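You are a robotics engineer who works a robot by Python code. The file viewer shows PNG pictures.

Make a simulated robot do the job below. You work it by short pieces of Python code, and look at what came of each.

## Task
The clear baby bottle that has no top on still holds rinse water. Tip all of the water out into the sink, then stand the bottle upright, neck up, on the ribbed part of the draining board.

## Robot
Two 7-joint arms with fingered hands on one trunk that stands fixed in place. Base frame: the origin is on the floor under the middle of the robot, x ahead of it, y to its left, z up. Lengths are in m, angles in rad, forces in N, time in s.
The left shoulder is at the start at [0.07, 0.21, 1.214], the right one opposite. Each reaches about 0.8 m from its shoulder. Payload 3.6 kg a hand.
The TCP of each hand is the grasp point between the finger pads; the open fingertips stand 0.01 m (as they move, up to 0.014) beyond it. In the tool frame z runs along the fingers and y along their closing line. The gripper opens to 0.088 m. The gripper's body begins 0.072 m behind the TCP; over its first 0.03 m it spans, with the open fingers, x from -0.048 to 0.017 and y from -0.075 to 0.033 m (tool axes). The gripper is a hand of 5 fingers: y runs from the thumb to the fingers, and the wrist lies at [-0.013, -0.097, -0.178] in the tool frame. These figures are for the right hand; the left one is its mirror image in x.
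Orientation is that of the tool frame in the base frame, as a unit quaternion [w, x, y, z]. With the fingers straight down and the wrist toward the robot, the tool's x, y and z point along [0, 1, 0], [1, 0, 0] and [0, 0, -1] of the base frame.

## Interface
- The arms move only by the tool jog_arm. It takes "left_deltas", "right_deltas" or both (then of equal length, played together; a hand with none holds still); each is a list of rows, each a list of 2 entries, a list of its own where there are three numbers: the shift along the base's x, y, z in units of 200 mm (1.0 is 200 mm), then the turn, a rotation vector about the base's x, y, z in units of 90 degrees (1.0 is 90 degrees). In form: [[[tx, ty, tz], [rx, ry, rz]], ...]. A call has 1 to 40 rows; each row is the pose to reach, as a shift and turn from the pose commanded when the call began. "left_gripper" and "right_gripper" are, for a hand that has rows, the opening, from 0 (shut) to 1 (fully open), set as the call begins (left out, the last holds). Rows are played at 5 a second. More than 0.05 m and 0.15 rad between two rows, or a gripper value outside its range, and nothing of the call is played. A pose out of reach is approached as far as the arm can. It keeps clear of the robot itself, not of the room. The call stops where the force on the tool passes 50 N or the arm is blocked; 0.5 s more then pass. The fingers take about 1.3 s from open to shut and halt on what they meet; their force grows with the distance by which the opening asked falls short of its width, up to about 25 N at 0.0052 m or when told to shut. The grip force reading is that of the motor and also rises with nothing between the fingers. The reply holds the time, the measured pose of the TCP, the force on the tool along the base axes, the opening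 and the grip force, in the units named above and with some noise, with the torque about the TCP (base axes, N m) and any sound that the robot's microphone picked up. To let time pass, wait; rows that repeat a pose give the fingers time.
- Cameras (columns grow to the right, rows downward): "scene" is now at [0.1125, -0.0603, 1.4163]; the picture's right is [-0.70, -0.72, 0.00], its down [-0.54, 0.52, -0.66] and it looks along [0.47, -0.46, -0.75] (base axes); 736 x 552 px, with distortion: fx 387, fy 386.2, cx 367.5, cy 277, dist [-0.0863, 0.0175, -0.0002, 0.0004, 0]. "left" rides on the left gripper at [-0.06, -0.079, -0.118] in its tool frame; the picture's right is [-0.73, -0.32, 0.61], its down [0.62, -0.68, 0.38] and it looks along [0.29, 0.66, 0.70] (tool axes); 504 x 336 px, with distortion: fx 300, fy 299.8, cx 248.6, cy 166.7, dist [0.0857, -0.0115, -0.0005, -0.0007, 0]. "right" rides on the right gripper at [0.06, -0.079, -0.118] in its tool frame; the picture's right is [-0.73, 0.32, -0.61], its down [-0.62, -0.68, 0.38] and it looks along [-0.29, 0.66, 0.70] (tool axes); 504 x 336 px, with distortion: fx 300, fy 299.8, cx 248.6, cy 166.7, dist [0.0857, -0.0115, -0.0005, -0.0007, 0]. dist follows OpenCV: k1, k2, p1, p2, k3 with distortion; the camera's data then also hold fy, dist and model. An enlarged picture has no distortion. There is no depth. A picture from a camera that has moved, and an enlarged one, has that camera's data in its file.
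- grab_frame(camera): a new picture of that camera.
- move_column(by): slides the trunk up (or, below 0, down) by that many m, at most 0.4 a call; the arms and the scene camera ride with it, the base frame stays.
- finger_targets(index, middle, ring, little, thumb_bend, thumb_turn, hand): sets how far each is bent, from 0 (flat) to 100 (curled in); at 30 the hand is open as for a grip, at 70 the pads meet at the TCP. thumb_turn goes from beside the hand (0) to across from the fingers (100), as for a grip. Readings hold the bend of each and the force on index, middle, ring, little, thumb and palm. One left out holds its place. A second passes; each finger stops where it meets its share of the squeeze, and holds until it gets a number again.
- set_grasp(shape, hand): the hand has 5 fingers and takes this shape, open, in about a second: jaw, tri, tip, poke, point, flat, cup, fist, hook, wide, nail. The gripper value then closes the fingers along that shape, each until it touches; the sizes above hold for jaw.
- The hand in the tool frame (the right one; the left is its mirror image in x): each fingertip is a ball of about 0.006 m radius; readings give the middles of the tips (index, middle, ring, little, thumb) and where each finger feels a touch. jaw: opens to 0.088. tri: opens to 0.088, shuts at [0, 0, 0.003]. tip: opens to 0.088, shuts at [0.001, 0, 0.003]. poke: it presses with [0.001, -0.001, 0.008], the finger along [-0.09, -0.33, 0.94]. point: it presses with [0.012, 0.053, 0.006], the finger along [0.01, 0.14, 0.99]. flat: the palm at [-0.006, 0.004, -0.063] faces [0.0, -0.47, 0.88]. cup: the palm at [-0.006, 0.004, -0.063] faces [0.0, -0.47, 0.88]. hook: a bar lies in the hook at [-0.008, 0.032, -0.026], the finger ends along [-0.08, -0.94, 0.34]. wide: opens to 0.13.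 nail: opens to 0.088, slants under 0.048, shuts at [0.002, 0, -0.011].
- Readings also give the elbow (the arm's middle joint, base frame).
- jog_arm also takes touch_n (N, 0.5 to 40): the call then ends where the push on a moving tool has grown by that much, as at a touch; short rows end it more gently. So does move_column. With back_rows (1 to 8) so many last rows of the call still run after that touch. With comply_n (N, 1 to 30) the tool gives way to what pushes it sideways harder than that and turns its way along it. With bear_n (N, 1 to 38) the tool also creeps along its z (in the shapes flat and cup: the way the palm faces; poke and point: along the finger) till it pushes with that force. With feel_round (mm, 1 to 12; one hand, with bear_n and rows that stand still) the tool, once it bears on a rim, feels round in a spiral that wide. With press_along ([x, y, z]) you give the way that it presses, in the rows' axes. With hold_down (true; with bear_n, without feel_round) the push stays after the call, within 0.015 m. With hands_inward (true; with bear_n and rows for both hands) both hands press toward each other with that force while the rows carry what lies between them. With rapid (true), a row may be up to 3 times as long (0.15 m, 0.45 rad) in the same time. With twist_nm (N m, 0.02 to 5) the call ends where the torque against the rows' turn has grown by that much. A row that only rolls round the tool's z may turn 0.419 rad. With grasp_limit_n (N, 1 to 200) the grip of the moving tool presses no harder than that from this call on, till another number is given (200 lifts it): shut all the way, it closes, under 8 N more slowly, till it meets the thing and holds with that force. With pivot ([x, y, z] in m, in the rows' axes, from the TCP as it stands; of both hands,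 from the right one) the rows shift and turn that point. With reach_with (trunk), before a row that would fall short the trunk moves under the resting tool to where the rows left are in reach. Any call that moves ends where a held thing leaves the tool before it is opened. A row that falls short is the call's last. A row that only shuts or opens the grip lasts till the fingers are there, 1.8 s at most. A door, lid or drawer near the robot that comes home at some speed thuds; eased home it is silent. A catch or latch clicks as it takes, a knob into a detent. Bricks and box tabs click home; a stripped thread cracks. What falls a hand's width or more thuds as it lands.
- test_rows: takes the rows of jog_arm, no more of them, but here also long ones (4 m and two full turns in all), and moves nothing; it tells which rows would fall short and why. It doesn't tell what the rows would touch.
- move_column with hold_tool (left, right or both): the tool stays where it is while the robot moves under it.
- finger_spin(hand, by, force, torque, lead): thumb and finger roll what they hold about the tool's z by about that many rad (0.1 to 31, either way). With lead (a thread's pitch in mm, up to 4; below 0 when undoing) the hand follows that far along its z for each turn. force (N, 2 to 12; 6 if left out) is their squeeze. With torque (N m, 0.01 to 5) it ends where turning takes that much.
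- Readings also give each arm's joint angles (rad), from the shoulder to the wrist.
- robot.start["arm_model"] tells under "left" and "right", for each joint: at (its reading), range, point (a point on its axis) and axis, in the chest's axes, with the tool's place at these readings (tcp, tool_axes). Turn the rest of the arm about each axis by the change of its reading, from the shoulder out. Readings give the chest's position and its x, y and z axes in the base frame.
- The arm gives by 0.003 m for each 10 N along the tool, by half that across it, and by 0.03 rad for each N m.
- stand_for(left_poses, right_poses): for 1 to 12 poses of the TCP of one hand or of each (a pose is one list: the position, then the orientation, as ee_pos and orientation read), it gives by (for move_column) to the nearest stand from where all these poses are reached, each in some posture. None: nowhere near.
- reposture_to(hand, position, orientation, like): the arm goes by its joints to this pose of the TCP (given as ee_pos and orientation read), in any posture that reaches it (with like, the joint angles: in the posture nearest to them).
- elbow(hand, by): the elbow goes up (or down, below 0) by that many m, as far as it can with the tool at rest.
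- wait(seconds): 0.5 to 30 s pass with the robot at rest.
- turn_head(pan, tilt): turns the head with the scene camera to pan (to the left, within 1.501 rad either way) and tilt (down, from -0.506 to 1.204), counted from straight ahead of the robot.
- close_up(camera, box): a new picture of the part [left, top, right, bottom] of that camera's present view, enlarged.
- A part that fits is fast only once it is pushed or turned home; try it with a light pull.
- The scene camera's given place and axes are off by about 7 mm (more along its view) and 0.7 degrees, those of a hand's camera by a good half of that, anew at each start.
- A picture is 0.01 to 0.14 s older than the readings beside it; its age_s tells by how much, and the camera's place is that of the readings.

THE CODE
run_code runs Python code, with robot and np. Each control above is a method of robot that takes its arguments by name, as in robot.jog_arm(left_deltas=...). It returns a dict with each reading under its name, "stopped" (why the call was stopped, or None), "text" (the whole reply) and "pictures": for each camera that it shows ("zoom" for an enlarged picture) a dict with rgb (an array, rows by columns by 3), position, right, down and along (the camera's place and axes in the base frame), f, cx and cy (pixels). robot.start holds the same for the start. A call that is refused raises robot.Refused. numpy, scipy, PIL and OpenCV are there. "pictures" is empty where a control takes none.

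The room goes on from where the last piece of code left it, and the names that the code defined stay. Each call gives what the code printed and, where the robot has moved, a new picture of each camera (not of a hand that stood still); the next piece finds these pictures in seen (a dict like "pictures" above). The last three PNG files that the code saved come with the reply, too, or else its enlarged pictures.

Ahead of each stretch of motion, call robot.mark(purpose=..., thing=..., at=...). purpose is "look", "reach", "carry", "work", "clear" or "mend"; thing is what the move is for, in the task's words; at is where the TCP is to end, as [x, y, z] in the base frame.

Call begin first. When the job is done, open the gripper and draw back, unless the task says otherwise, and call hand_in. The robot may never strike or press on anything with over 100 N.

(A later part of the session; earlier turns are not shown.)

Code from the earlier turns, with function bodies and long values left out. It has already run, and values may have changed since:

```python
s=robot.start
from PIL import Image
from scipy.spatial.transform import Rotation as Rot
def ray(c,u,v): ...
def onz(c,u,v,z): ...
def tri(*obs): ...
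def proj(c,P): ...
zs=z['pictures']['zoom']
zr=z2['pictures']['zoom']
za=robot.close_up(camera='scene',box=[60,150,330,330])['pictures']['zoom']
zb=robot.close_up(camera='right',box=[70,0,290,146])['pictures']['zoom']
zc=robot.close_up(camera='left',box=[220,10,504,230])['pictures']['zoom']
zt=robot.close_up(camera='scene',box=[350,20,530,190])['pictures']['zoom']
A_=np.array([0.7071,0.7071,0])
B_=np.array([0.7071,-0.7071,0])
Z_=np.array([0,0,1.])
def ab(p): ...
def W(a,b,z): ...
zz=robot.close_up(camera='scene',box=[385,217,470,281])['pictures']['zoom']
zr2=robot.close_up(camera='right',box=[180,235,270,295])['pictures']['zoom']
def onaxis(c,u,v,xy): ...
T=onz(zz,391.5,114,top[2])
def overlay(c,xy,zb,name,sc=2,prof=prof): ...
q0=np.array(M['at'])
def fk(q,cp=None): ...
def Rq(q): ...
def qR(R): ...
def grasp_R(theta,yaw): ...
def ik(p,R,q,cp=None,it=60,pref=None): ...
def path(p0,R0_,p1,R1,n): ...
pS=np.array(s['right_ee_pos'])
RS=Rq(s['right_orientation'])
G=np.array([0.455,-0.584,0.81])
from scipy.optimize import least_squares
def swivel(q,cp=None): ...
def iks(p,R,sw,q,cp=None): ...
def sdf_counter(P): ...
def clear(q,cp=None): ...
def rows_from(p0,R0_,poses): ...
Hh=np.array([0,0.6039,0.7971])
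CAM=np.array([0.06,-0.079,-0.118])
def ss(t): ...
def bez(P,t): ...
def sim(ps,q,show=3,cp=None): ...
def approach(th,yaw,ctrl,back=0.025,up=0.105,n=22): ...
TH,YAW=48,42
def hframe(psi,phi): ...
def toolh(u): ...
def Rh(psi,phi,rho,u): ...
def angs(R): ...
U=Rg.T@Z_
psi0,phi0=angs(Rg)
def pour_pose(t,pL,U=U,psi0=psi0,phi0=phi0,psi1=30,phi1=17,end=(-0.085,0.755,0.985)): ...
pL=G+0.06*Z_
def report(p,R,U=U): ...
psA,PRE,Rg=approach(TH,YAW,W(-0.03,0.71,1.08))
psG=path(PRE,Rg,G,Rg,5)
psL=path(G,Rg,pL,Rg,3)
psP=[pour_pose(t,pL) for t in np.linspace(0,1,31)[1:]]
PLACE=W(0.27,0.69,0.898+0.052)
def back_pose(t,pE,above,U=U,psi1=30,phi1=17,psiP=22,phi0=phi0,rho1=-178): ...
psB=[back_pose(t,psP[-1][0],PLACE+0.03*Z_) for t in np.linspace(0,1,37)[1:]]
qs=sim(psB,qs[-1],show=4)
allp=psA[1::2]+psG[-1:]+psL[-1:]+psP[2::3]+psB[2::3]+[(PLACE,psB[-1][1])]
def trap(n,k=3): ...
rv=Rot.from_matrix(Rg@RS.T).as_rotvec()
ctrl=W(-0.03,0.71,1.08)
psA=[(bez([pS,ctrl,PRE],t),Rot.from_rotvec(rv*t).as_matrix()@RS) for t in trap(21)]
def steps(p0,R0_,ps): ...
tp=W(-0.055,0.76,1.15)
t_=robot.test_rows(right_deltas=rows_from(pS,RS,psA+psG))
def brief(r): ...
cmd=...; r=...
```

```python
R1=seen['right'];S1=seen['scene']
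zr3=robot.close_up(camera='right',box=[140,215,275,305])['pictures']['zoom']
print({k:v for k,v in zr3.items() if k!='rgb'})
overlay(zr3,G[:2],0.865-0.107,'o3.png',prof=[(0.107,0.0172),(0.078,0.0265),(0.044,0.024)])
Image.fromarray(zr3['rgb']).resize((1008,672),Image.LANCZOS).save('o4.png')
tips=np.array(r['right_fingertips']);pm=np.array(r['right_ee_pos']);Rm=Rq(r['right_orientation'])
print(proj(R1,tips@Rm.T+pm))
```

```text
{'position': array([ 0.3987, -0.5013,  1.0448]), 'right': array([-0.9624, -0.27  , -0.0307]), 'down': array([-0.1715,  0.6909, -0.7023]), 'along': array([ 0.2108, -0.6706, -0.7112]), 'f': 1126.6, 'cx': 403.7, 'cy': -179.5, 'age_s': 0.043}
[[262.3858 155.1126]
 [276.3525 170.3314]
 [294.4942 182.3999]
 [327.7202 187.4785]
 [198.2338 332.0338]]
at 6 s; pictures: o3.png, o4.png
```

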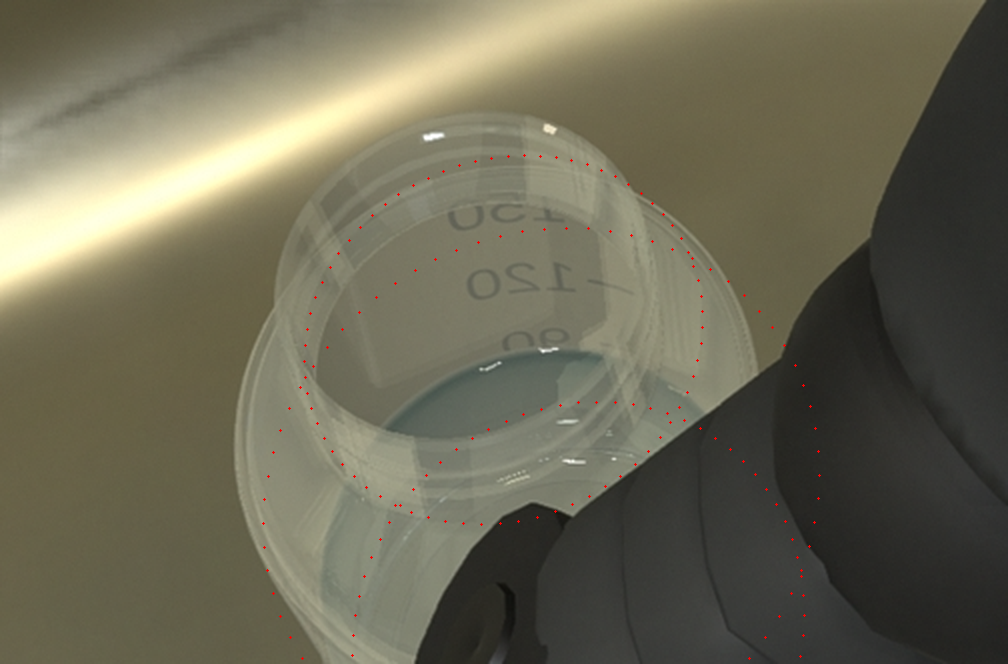

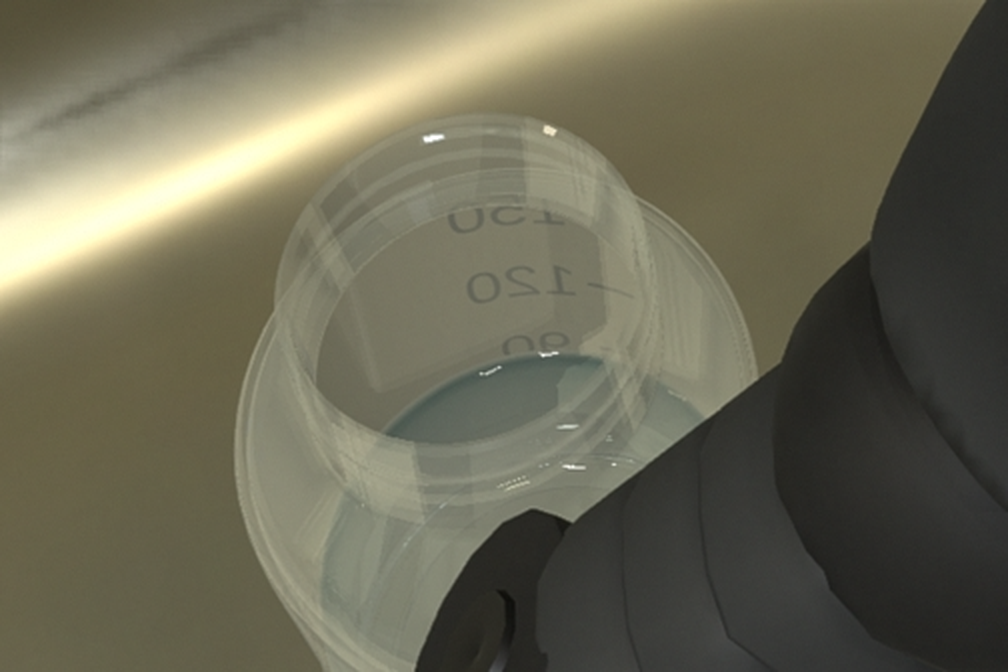

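```python
print(tri((zr2,313,162),(zr3,231,141)),tri((zz,391.5,114),(zr3,231,141)),tri((zz,391.5,114),(zr2,313,162),(zr3,231,141)))
zr4=robot.close_up(camera='right',box=[0,0,120,80])['pictures']['zoom']
zr5=robot.close_up(camera='right',box=[240,0,360,80])['pictures']['zoom']
zs4=robot.close_up(camera='scene',box=[385,110,535,222])['pictures']['zoom']
Image.fromarray(np.vstack([zr4['rgb'],zr5['rgb']])).save('p1.png');Image.fromarray(zs4['rgb']).save('p2.png')
zs5=robot.close_up(camera='scene',box=[385,200,485,275])['pictures']['zoom'];Image.fromarray(zs5['rgb']).save('p3.png')
print(zr4['rgb'].shape,proj(zs5,tips@Rm.T+pm))
```

```text
(array([ 0.4765, -0.6104,  0.8169]), [0.0003, 0.0003]) (array([ 0.4623, -0.5891,  0.8601]), [0.0006, 0.0006]) (array([ 0.4609, -0.5898,  0.8578]), [0.0029, 0.0045, 0.0016])
(332, 504, 3) [[544.4705  52.8072]
 [562.8701  98.252 ]
 [591.466  139.4968]
 [648.1534 167.3754]
 [309.8813 227.9631]]
at 6 s; pictures: p1.png, p2.png, p3.png
```

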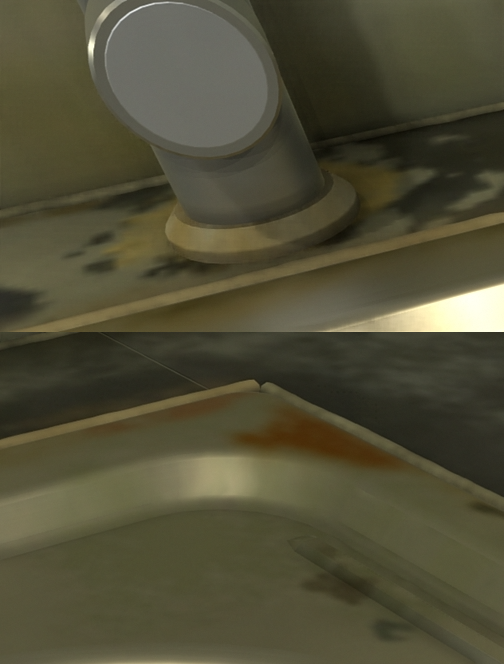

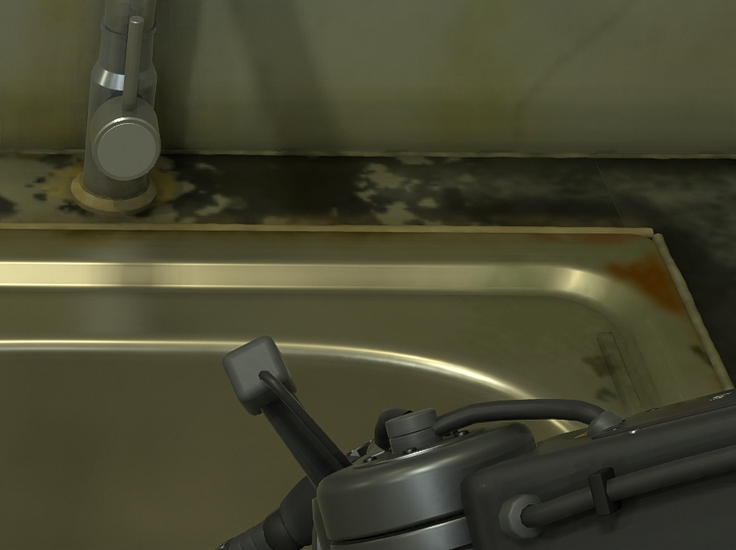

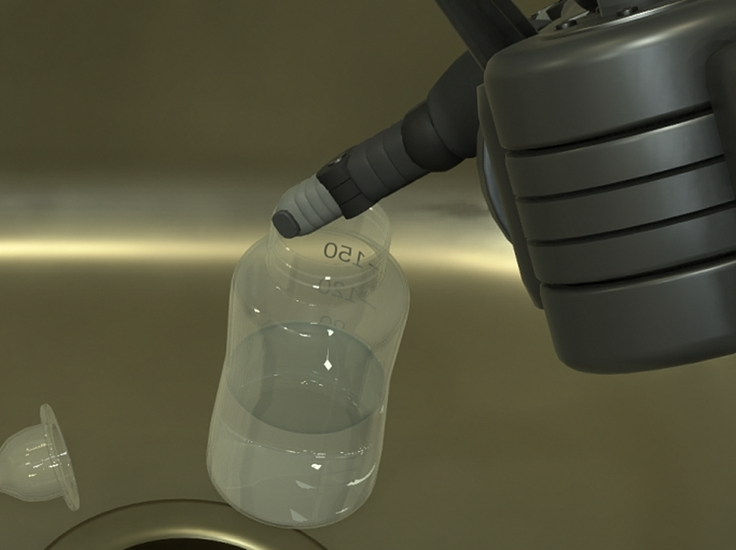

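```python
def corr(c,e):
    Rc=np.stack([c['right'],c['down'],c['along']],1);R2=Rc@Rot.from_rotvec(e[3:]).as_matrix()
    d=dict(c);d['position']=np.array(c['position'])+Rc@e[:3];d['right'],d['down'],d['along']=R2.T;return d
obs={'neck':[(0,zz,391.5,114),(1,zr2,313,162),(1,zr3,231,141)],
'drain':[(0,zs,368,492),(1,zr,139,221)],'ring':[(0,zs,122,415),(1,zr,139,60)],'teat':[(0,zs,208,347),(1,zr,206,104)],
'nr':[(0,za,634,351),(1,zb,122,229)],'fr':[(0,za,670,150),(1,zb,394,255)],
'knob':[(0,zs4,125,150),(1,zr4,184,74)],'corner':[(0,zs4,653,235),(1,zr5,260,56)],
'nl':[(0,za,74,346),(2,zc,158,211)],'fl':[(0,za,216,146),(2,zc,208,40)]}
tips0=np.array(s['right_fingertips'])@RS.T+pS
known=[(0,zs5,293,212,(tips@Rm.T+pm)[4]),(0,zt,533,508,tips0[4]),(0,zt,315,412,tips0[0]),(1,R1,259,156,(tips@Rm.T+pm)[0])]
names=list(obs)
def resid(x):
    E=x[:18].reshape(3,6);P=dict(zip(names,x[18:].reshape(-1,3)));out=[]
    out+=list(E[0]/np.array([.004,.004,.006,.007,.007,.007]))
    for i in (1,2): out+=list(E[i]/np.array([.0025,.0025,.0035,.004,.004,.004]))
    def rr(i,c,u,v,X,sg):
        o,d=ray(corr(c,E[i]),u,v);return list(np.cross(X-o,d)/sg)
    for n in names:
        for i,c,u,v in obs[n]: out+=rr(i,c,u,v,P[n],0.0012 if n not in('nl','fl') else 0.003)
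    for i,c,u,v,X in known: out+=rr(i,c,u,v,X,0.002)
    zs_=np.array([P[k][2] for k in('nr','fr','nl','fl')]);out+=list((zs_-zs_.mean())/0.002)
    # equal neck radius in both views
    ds=np.linalg.norm(P['neck']-corr(zz,E[0])['position']);dh=np.linalg.norm(P['neck']-corr(zr3,E[1])['position'])
    rs=0.0171*ds/np.linalg.norm(T-zz['position']);rh=0.0172*378/400*dh/np.linalg.norm(np.r_[G[:2],0.865]-zr3['position'])
    out.append((rs-rh)/0.0003)
    return np.array(out)
x0=np.r_[np.zeros(18),np.concatenate([tri(*[o[1:] for o in obs[n]])[0] for n in names])]
f=least_squares(resid,x0);E=f.x[:18].reshape(3,6);Pt=dict(zip(names,f.x[18:].reshape(-1,3)))
print(E,f.cost);C=np.linalg.inv(f.jac.T@f.jac);sd=np.sqrt(np.diag(C))[18:].reshape(-1,3)
for n,d in zip(names,sd): print(n,Pt[n],ab(Pt[n]),d)
zzc=corr(zz,E[0])
for n,(u,v,w) in dict(top=(783,228,275),shoulder=(755,385,420),water=(722,588,385),base=(692,795,405)).items():
    p=onaxis(zzc,u/2,v/2,Pt['neck'][:2]);print(n,p)
```

```text
[[-0.001   0.0008  0.0027 -0.003   0.0061  0.0019]
 [ 0.002  -0.0001  0.0009  0.0012  0.0017 -0.0013]
 [-0.0007  0.0003  0.0002 -0.0004 -0.001  -0.0001]] 2.4443618709803387
neck [ 0.4612 -0.5938  0.8534] [-0.0937  0.746   0.8534] [0.002  0.0025 0.0039]
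drain [ 0.4378 -0.5204  0.717 ] [-0.0584  0.6776  0.717 ] [0.0032 0.0038 0.008 ]
ring [ 0.5176 -0.446   0.7635] [0.0506 0.6814 0.7635] [0.0039 0.0028 0.0071]
teat [ 0.5299 -0.5118  0.7469] [0.0128 0.7366 0.7469] [0.0043 0.0037 0.0077]
nr [ 0.5483 -0.2925  0.8956] [0.1809 0.5945 0.8956] [0.0038 0.0016 0.0051]
fr [ 0.7174 -0.4586  0.8956] [0.183  0.8316 0.8956] [0.0057 0.0028 0.0053]
knob [ 0.6385 -0.7189  0.9505] [-0.0568  0.9599  0.9505] [0.0055 0.0059 0.004 ]
corner [ 0.4473 -0.9213  0.9008] [-0.3351  0.9677  0.9008] [0.0022 0.0081 0.0043]
nl [ 0.8315 -0.0101  0.8955] [0.5808 0.5952 0.8955] [0.0074 0.0038 0.0055]
fl [ 0.9978 -0.1787  0.8956] [0.5792 0.8319 0.8956] [0.0099 0.0033 0.0056]
top [ 0.461 -0.594  0.853]
shoulder [ 0.4611 -0.5939  0.8259]
water [ 0.461  -0.594   0.7888]
base [ 0.4604 -0.5943  0.7485]
at 6 s; pictures: none, as the robot has not moved
```

```python
G=np.array([0.464,-0.5932,0.803])
psG=[(bez([cmd[0],np.array([0.45,-0.594,0.875]),G],t),Rg) for t in trap(9,2)]
q=np.array(r['right_joint angles']);sim(psG,q,show=3)
t_=robot.test_rows(right_deltas=rows_from(*cmd,psG));print(t_['text'])
if t_['text'].startswith('every row'):
    robot.mark(purpose='reach',thing='the clear baby bottle with no top',at=G.tolist())
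    r=robot.jog_arm(right_deltas=rows_from(*cmd,psG));brief(r);cmd=psG[-1]
    zg=robot.close_up(camera='right',box=[130,70,340,336])['pictures']['zoom']
    zsg=robot.close_up(camera='scene',box=[370,200,500,298])['pictures']['zoom']
```

```text
3 [ 0.79  1.57 -1.47  1.78  0.18 -0.9   2.96] 0.0 tcp [-0.1   0.73  0.89] wr [-0.12  0.57  1.01] el [-0.3   0.43  1.2 ] sw 118 clr 0.121
6 [ 0.62  1.43 -1.36  1.6   0.11 -0.86  3.  ] 0.004 tcp [-0.1   0.74  0.84] wr [-0.11  0.58  0.97] el [-0.28  0.44  1.16] sw 118 clr 0.091
9 [ 0.43  1.31 -1.16  1.46  0.04 -0.82  3.  ] 0.0 tcp [-0.09  0.75  0.8 ] wr [-0.11  0.59  0.93] el [-0.26  0.44  1.12] sw 114 clr 0.073
every row is in reach
right fingertips at the last pose, as now bent (base frame): [[0.465, -0.642, 0.806], [0.455, -0.642, 0.796], [0.443, -0.641, 0.789], [0.422, -0.638, 0.792], [0.466, -0.542, 0.803]]
stopped None t 8.0
  ee_pos [0.4619, -0.5912, 0.8046]
  orientation [0.01, 0.934, -0.025, 0.357]
  contact_force [-0.1, -0.1, -0.4]
  moment [0.01, -0.03, 0.03]
  width 0.0878
  grasp_force 0.0
  finger forces [0.0, 0.0, 0.0, 0.0, 0.0, 0.0]
  bend [30.0, 30.0, 30.0, 30.0, 30.0, 97.0]
  joint angles [0.447, 1.323, -1.192, 1.489, 0.038, -0.84, 3.023]
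  elbow [0.1235, -0.5017, 1.1301]
  tcp ab [-0.0914  0.7446  0.8046] elbow ab [-0.2674  0.4421  1.1301] chest [0.0043, -0.0022, 1.2149]
at 8 s; pictures: scene, right, 055_zoom.png, 056_zoom.png
```

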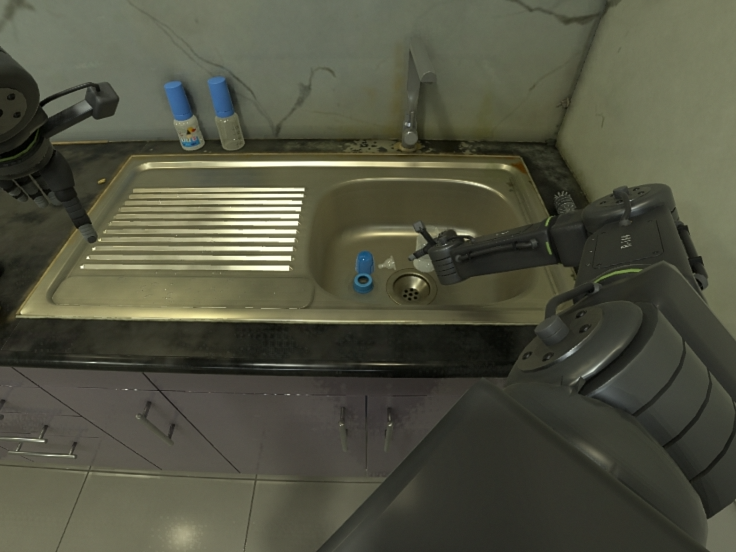

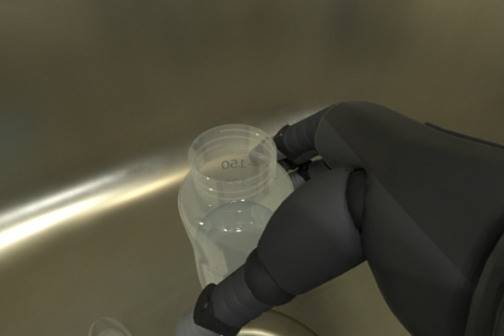

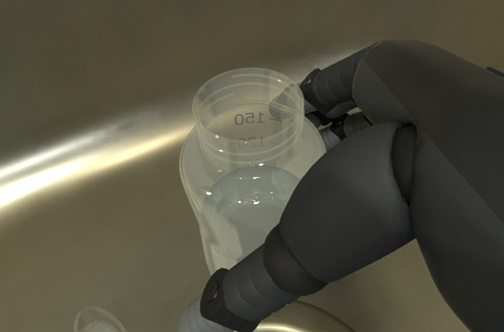

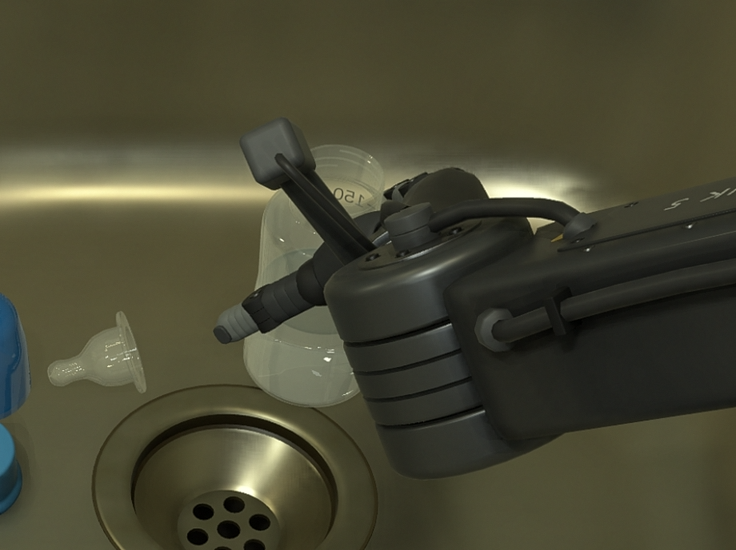

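```python
zn=robot.close_up(camera='right',box=[165,110,300,200])['pictures']['zoom']
znc=corr(zn,E[1])
overlay(znc,Pt['neck'][:2],Pt['neck'][2]-0.107,'o5.png',prof=[(0.107,0.0173),(0.078,0.027)])
print(tri((corr(zr3,E[1]),231,141),(corr(zg,E[1]),248.5,104)))
```

```text
(array([ 0.4635, -0.5969,  0.8471]), [0.0005, 0.0005])
at 8 s; pictures: o5.png
```

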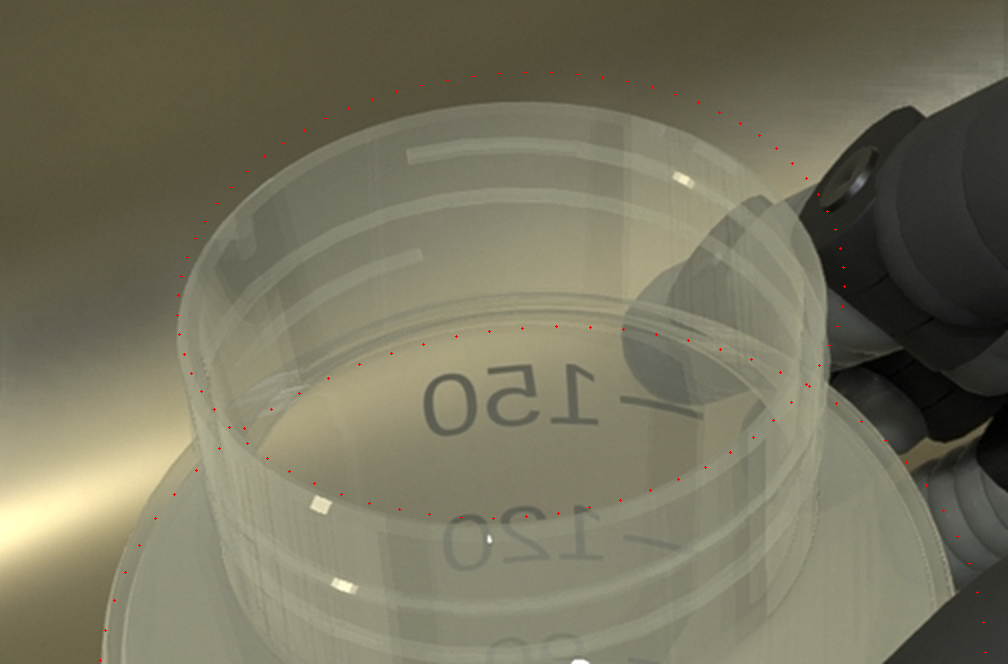

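```python
G2=np.array([0.4675,-0.5975,0.7965])
ps=path(cmd[0],Rg,G2,Rg,2)
print(robot.test_rows(right_deltas=rows_from(*cmd,ps))['text'])
robot.mark(purpose='reach',thing='the clear baby bottle with no top',at=G2.tolist())
r=robot.jog_arm(right_deltas=rows_from(*cmd,ps),right_gripper=0.85);cmd=ps[-1];print(r['right_ee_pos'],r['stopped'],r['right_contact_force'])
if r['stopped'] is None:
    r=robot.jog_arm(right_deltas=[[[0,0,0],[0,0,0]]]*2,right_gripper=0.0,grasp_limit_n=15);brief(r);print(r['right_fingertips'])
```

```text
every row is in reach
right fingertips at the last pose, as now bent (base frame): [[0.468, -0.646, 0.799], [0.459, -0.646, 0.789], [0.446, -0.646, 0.782], [0.426, -0.643, 0.785], [0.469, -0.547, 0.797]]
[0.4662, -0.5957, 0.7974] None [-0.1, 0.6, 0.6]
stopped None t 10.8
  ee_pos [0.4663, -0.5959, 0.7975]
  orientation [0.011, 0.934, -0.025, 0.357]
  contact_force [0.4, -0.6, 1.3]
  moment [-0.02, 0.02, 0.03]
  width 0.0452
  grasp_force 15.7
  finger forces [7.2, 4.4, 1.9, 0.0, 14.1, 0.0]
  bend [49.0, 48.0, 52.0, 55.0, 50.0, 99.0]
  joint angles [0.45, 1.297, -1.19, 1.442, 0.037, -0.819, 3.014]
  elbow [0.127, -0.4986, 1.124]
  tcp ab [-0.0916  0.7511  0.7975] elbow ab [-0.2628  0.4424  1.124 ] chest [0.0043, -0.0023, 1.2149]
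  right_touch [[0.0043, 0.0261, 0.0022], [-0.009, 0.0264, 0.0042], [-0.0215, 0.0236, 0.0018], None, [0.0008, -0.0265, 0.0016]]
[[0.005, 0.0293, 0.0035], [-0.0102, 0.0308, 0.0029], [-0.0232, 0.0272, 0.0002], [-0.0348, 0.0252, -0.0098], [0.002, -0.0304, 0.0031]]
at 11 s; pictures: scene, right
```

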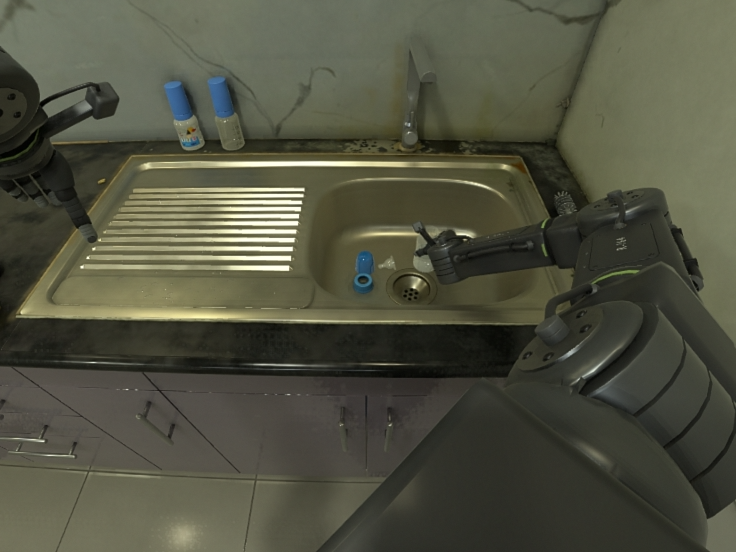

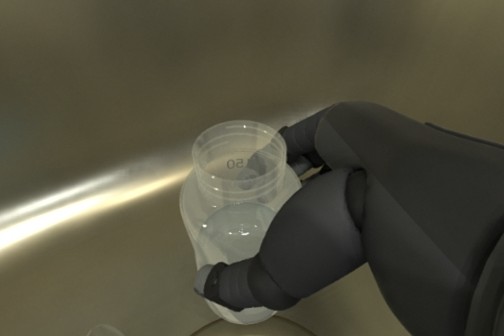

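```python
R3=seen['right'];rG=r
zh0=robot.close_up(camera='right',box=[90,100,400,336])['pictures']['zoom']
NECK=np.array([0.4635,-0.5969,0.8471])
prof2=[(0.110,0.0179),(0.080,0.0278),(0.006,0.028)]
overlay(corr(zh0,E[1]),NECK[:2],NECK[2]-0.110,'o6.png',prof=prof2)
pL=cmd[0]+np.array([0,0,0.07])+W(-0.012,0,0)
ps=[(cmd[0]+np.array([0,0,0.07])*t+W(-0.012,0,0)*t*t,Rg) for t in trap(6,2)]
print(robot.test_rows(right_deltas=rows_from(*cmd,ps))['text'])
robot.mark(purpose='carry',thing='the clear baby bottle, up to pour it out',at=pL.tolist())
r=robot.jog_arm(right_deltas=rows_from(*cmd,ps));cmd=ps[-1];brief(r)
zh1=robot.close_up(camera='right',box=[90,100,400,336])['pictures']['zoom']
Image.fromarray(np.hstack([zh0['rgb'],zh1['rgb']])).save('cmp.png')
```

```text
every row is in reach
right fingertips at the last pose, as now bent (base frame): [[0.462, -0.634, 0.868], [0.45, -0.635, 0.859], [0.439, -0.631, 0.852], [0.423, -0.628, 0.852], [0.462, -0.575, 0.866]]
stopped None t 12.4
  ee_pos [0.4576, -0.604, 0.8669]
  orientation [0.01, 0.934, -0.025, 0.357]
  contact_force [0.4, -0.3, 0.1]
  moment [0.0, 0.0, -0.01]
  width 0.0439
  grasp_force 15.5
  finger forces [7.6, 4.8, 2.2, 0.0, 14.9, 0.0]
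  bend [49.0, 48.0, 51.0, 55.0, 52.0, 100.0]
  joint angles [0.473, 1.489, -1.145, 1.646, 0.175, -0.853, 2.925]
  elbow [0.1024, -0.5137, 1.1787]
  tcp ab [-0.1035  0.7507  0.8669] elbow ab [-0.2908  0.4356  1.1787] chest [0.0043, -0.0024, 1.2149]
  right_touch [[0.005, 0.026, 0.0017], [-0.0087, 0.0261, 0.005], [-0.021, 0.0239, 0.0018], None, [0.0001, -0.026, 0.002]]
at 12 s; pictures: scene, right, o6.png, cmp.png
```

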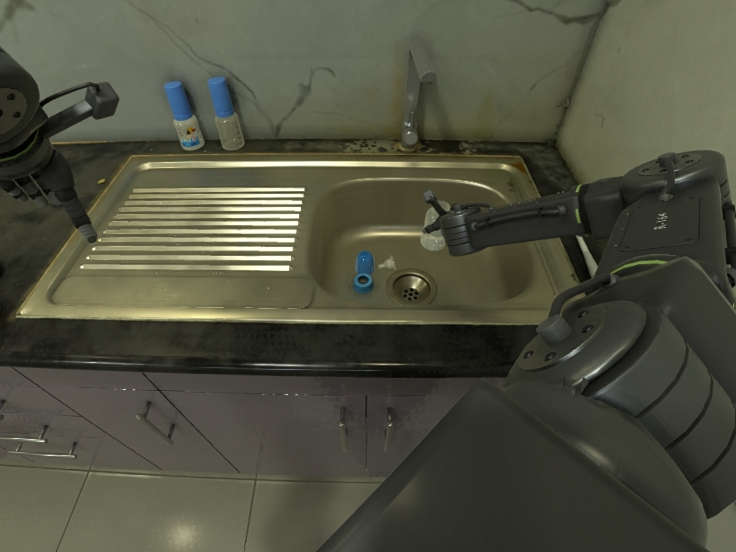

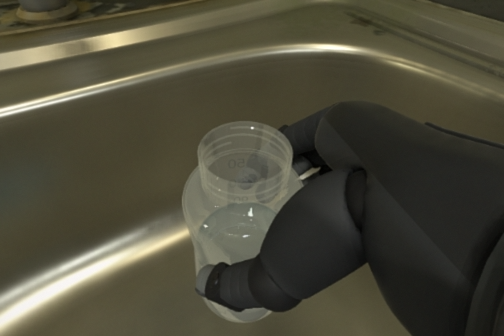

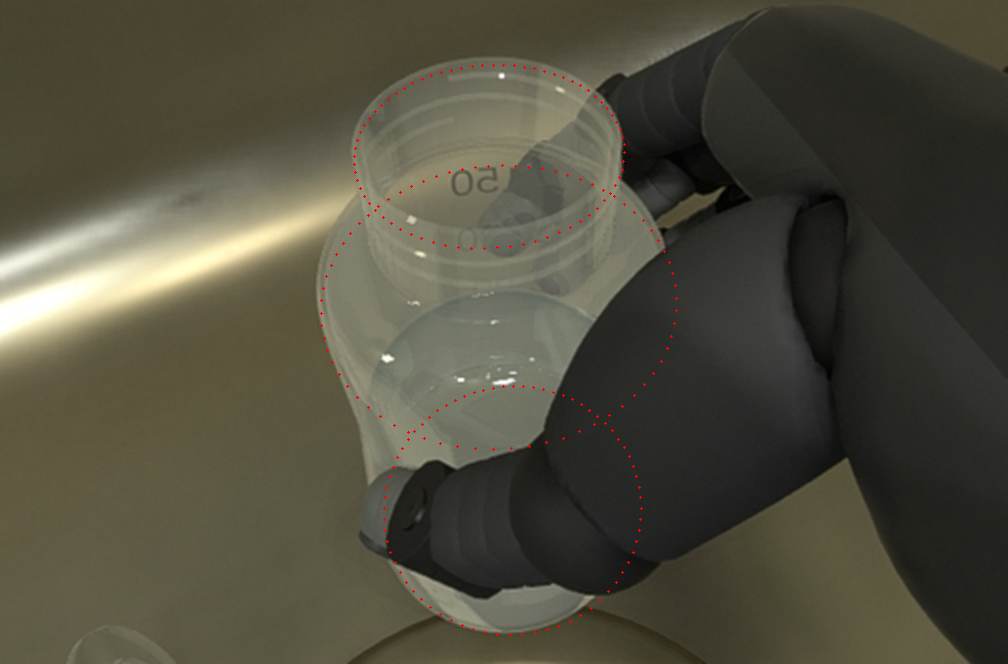

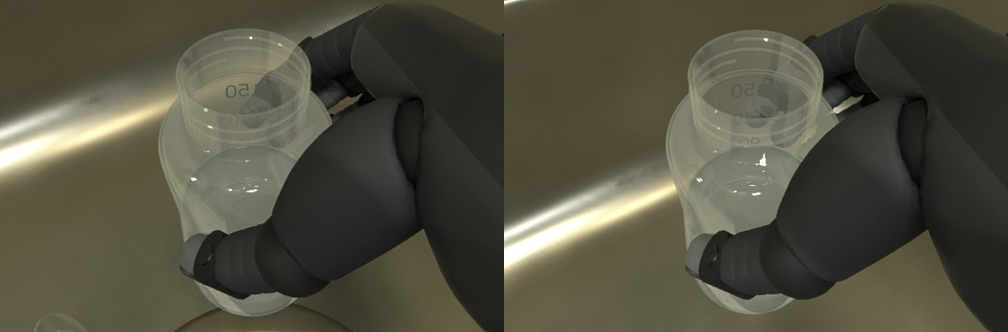

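```python
PSI1,PHI1=28,17
def pour_pose(t):
    R=Rh(psi0+(PSI1-psi0)*t,phi0+(PHI1-phi0)*t,-178*t,U)
    p=bez([cmd[0],W(-0.15,0.765,0.875),W(-0.135,0.77,0.925),W(-0.10,0.762,0.998)],t)
    return p,R
# a little slower while the water runs
n=36;v=np.array([min(1,(i+1)/3,(n-i)/3)*(1.0-0.35*np.exp(-((i-17)/7.)**2)) for i in range(n)]);ts=np.cumsum(v)/v.sum()
psP=[pour_pose(t) for t in ts]
for i in range(2,n,3): print(i+1,report(*psP[i]))
print(steps(*cmd,psP))
sim(psP,np.array(r['right_joint angles']),show=6)
psP4=psP+[psP[-1]]*4
t_=robot.test_rows(right_deltas=rows_from(*cmd,psP4));print(t_['text'])
```

```text
3 tilt 10 lip [-0.087  0.747  0.92 ] cam [-0.07  0.66  0.99] c-clr 0.172 w-clr 0.114 stream-cam 0.107 stream-fing 0.015
6 tilt 27 lip [-0.086  0.741  0.916] cam [-0.07  0.65  0.97] c-clr 0.151 w-clr 0.111 stream-cam 0.108 stream-fing 0.025
9 tilt 43 lip [-0.086  0.734  0.91 ] cam [-0.08  0.63  0.95] c-clr 0.130 w-clr 0.108 stream-cam 0.109 stream-fing 0.039
12 tilt 58 lip [-0.088  0.729  0.905] cam [-0.08  0.62  0.93] c-clr 0.114 w-clr 0.103 stream-cam 0.110 stream-fing 0.050
15 tilt 71 lip [-0.09   0.725  0.901] cam [-0.09  0.62  0.92] c-clr 0.104 w-clr 0.098 stream-cam 0.111 stream-fing 0.057
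18 tilt 82 lip [-0.093  0.724  0.898] cam [-0.1   0.61  0.91] c-clr 0.100 w-clr 0.093 stream-cam 0.112 stream-fing 0.060
21 tilt 94 lip [-0.097  0.724  0.896] cam [-0.12  0.61  0.9 ] c-clr 0.100 w-clr 0.087 stream-cam 0.113 stream-fing 0.061
24 tilt 108 lip [-0.101  0.727  0.896] cam [-0.13  0.62  0.89] c-clr 0.104 w-clr 0.081 stream-cam 0.114 stream-fing 0.061
27 tilt 124 lip [-0.106  0.734  0.9  ] cam [-0.14  0.63  0.88] c-clr 0.114 w-clr 0.074 stream-cam 0.114 stream-fing 0.060
30 tilt 140 lip [-0.108  0.743  0.91 ] cam [-0.16  0.64  0.88] c-clr 0.123 w-clr 0.069 stream-cam 0.115 stream-fing 0.058
33 tilt 154 lip [-0.107  0.754  0.927] cam [-0.17  0.66  0.89] c-clr 0.111 w-clr 0.069 stream-cam 0.117 stream-fing 0.053
36 tilt 161 lip [-0.101  0.76   0.94 ] cam [-0.18  0.67  0.9 ] c-clr 0.105 w-clr 0.072 stream-cam 0.120 stream-fing 0.047
(np.float64(0.007893526780317682), 0.1209215983706153)
6 [ 0.46  1.52 -1.19  1.61 -0.12 -0.77  2.61] 0.0 tcp [-0.12  0.76  0.87] wr [-0.14  0.59  0.99] el [-0.29  0.43  1.18] sw 121 clr 0.111
12 [ 0.44  1.55 -1.23  1.62 -0.45 -0.81  2.26] 0.0 tcp [-0.13  0.76  0.89] wr [-0.16  0.58  0.98] el [-0.3   0.43  1.19] sw 125 clr 0.103
18 [ 0.43  1.55 -1.25  1.63 -0.67 -0.88  1.96] 0.0 tcp [-0.13  0.76  0.91] wr [-0.16  0.58  0.97] el [-0.3   0.43  1.19] sw 126 clr 0.093
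24 [ 0.42  1.54 -1.27  1.63 -0.87 -0.98  1.62] 0.0 tcp [-0.13  0.77  0.93] wr [-0.16  0.57  0.96] el [-0.3   0.43  1.18] sw 128 clr 0.081
30 [ 0.41  1.49 -1.28  1.58 -1.1  -1.11  1.16] 0.0 tcp [-0.12  0.76  0.96] wr [-0.16  0.57  0.95] el [-0.29  0.43  1.17] sw 128 clr 0.069
36 [ 0.43  1.44 -1.29  1.5  -1.28 -1.2   0.75] 0.0 tcp [-0.1   0.76  1.  ] wr [-0.16  0.58  0.93] el [-0.29  0.44  1.16] sw 126 clr 0.072
every row is in reach
right fingertips at the last pose, as now bent (base frame): [[0.494, -0.601, 0.989], [0.493, -0.592, 1.002], [0.488, -0.583, 1.012], [0.48, -0.57, 1.016], [0.442, -0.625, 1.007]]
at 12 s; pictures: scene
```

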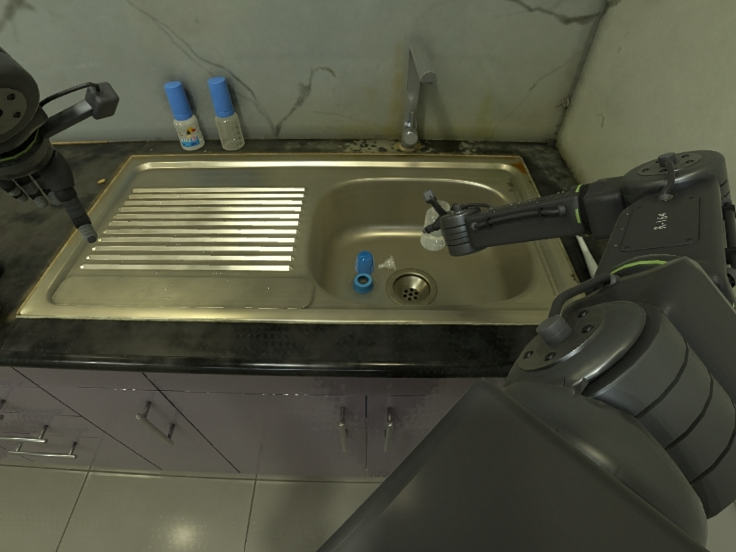

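```python
robot.mark(purpose='work',thing='tip the rinse water out of the baby bottle into the sink',at=psP[-1][0].tolist())
r=robot.jog_arm(right_deltas=rows_from(*cmd,psP4));brief(r)
if r['stopped'] is None:
    cmd=psP[-1]
    r=robot.wait(seconds=1.5);brief(r)
zh2=robot.close_up(camera='right',box=[90,100,400,336])['pictures']['zoom']
zs6=robot.close_up(camera='scene',box=[330,110,570,310])['pictures']['zoom']
```

```text
stopped None t 20.5
  ee_pos [0.4664, -0.6096, 0.9993]
  orientation [0.719, 0.161, 0.455, -0.5]
  contact_force [0.7, 0.2, -0.3]
  moment [0.0, -0.02, 0.06]
  width 0.0433
  grasp_force 14.6
  finger forces [7.7, 5.8, 2.1, 0.0, 15.3, 0.0]
  bend [50.0, 48.0, 52.0, 56.0, 54.0, 100.0]
  joint angles [0.356, 1.45, -1.215, 1.525, -1.281, -1.208, 0.742]
  elbow [0.1055, -0.5116, 1.1603]
  tcp ab [-0.1013  0.7608  0.9993] elbow ab [-0.2872  0.4364  1.1603] chest [0.0042, -0.0023, 1.2149]
  right_touch [[0.0043, 0.0257, 0.0016], [-0.0091, 0.0261, 0.0046], [-0.0206, 0.0232, 0.0022], None, [0.0002, -0.0251, 0.0017]]
stopped None t 22.0
  ee_pos [0.4664, -0.6096, 0.9993]
  orientation [0.718, 0.161, 0.456, -0.5]
  contact_force [0.9, -0.3, 0.0]
  moment [-0.02, -0.04, 0.01]
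  width 0.0433
  grasp_force 15.1
  finger forces [7.6, 5.8, 2.1, 0.1, 15.4, 0.0]
  bend [50.0, 48.0, 52.0, 56.0, 54.0, 100.0]
  joint angles [0.356, 1.45, -1.213, 1.525, -1.281, -1.208, 0.742]
  elbow [0.1055, -0.5116, 1.1603]
  tcp ab [-0.1013  0.7608  0.9993] elbow ab [-0.2872  0.4364  1.1603] chest [0.0042, -0.0023, 1.2149]
  right_touch [[0.0044, 0.0248, 0.0023], [-0.0086, 0.0261, 0.0037], [-0.0212, 0.0232, 0.0022], None, [-0.0004, -0.0262, 0.0025]]
at 22 s; pictures: scene, right, 072_zoom.png, 073_zoom.png
```

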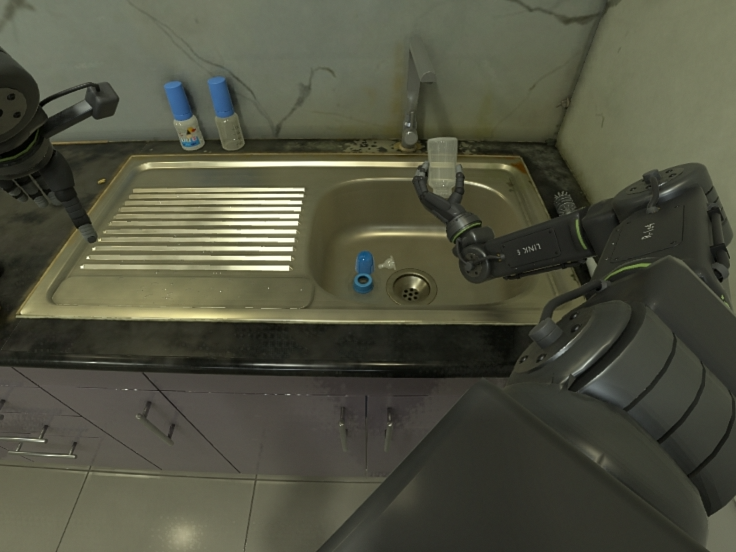

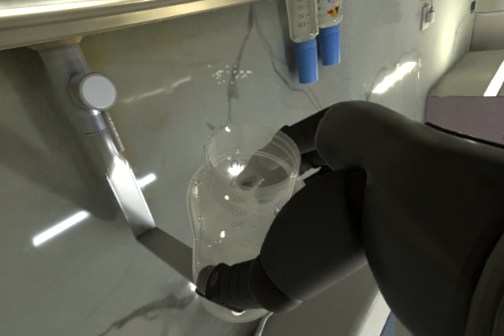

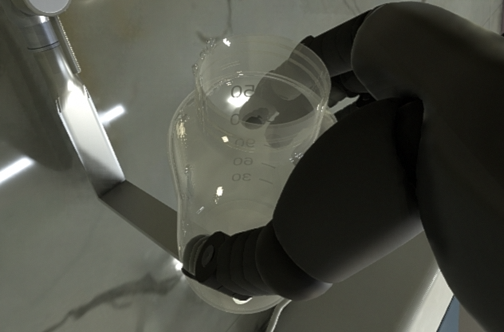

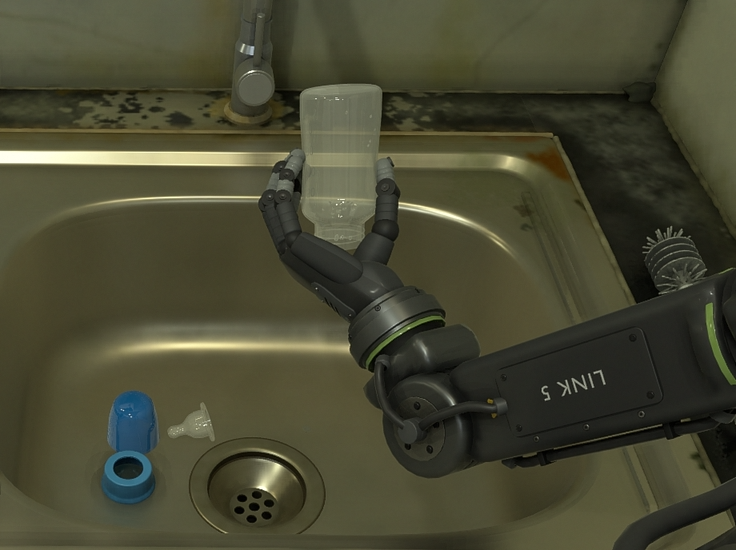

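```python
zh3=robot.close_up(camera='right',box=[150,105,345,235])['pictures']['zoom']
zs7=robot.close_up(camera='scene',box=[395,130,495,205])['pictures']['zoom']
zh4=robot.close_up(camera='right',box=[165,235,315,335])['pictures']['zoom']
def up2(c,name,g=1.0):
    im=(255*(c['rgb']/255.)**g).astype(np.uint8);Image.fromarray(im).resize((im.shape[1]*2,im.shape[0]*2),Image.LANCZOS).save(name)
up2(zh3,'a1.png',0.7);up2(zs7,'a2.png',0.8);up2(zh4,'a3.png',0.7)
rP=r
```

```text
at 22 s; pictures: a1.png, a2.png, a3.png
```

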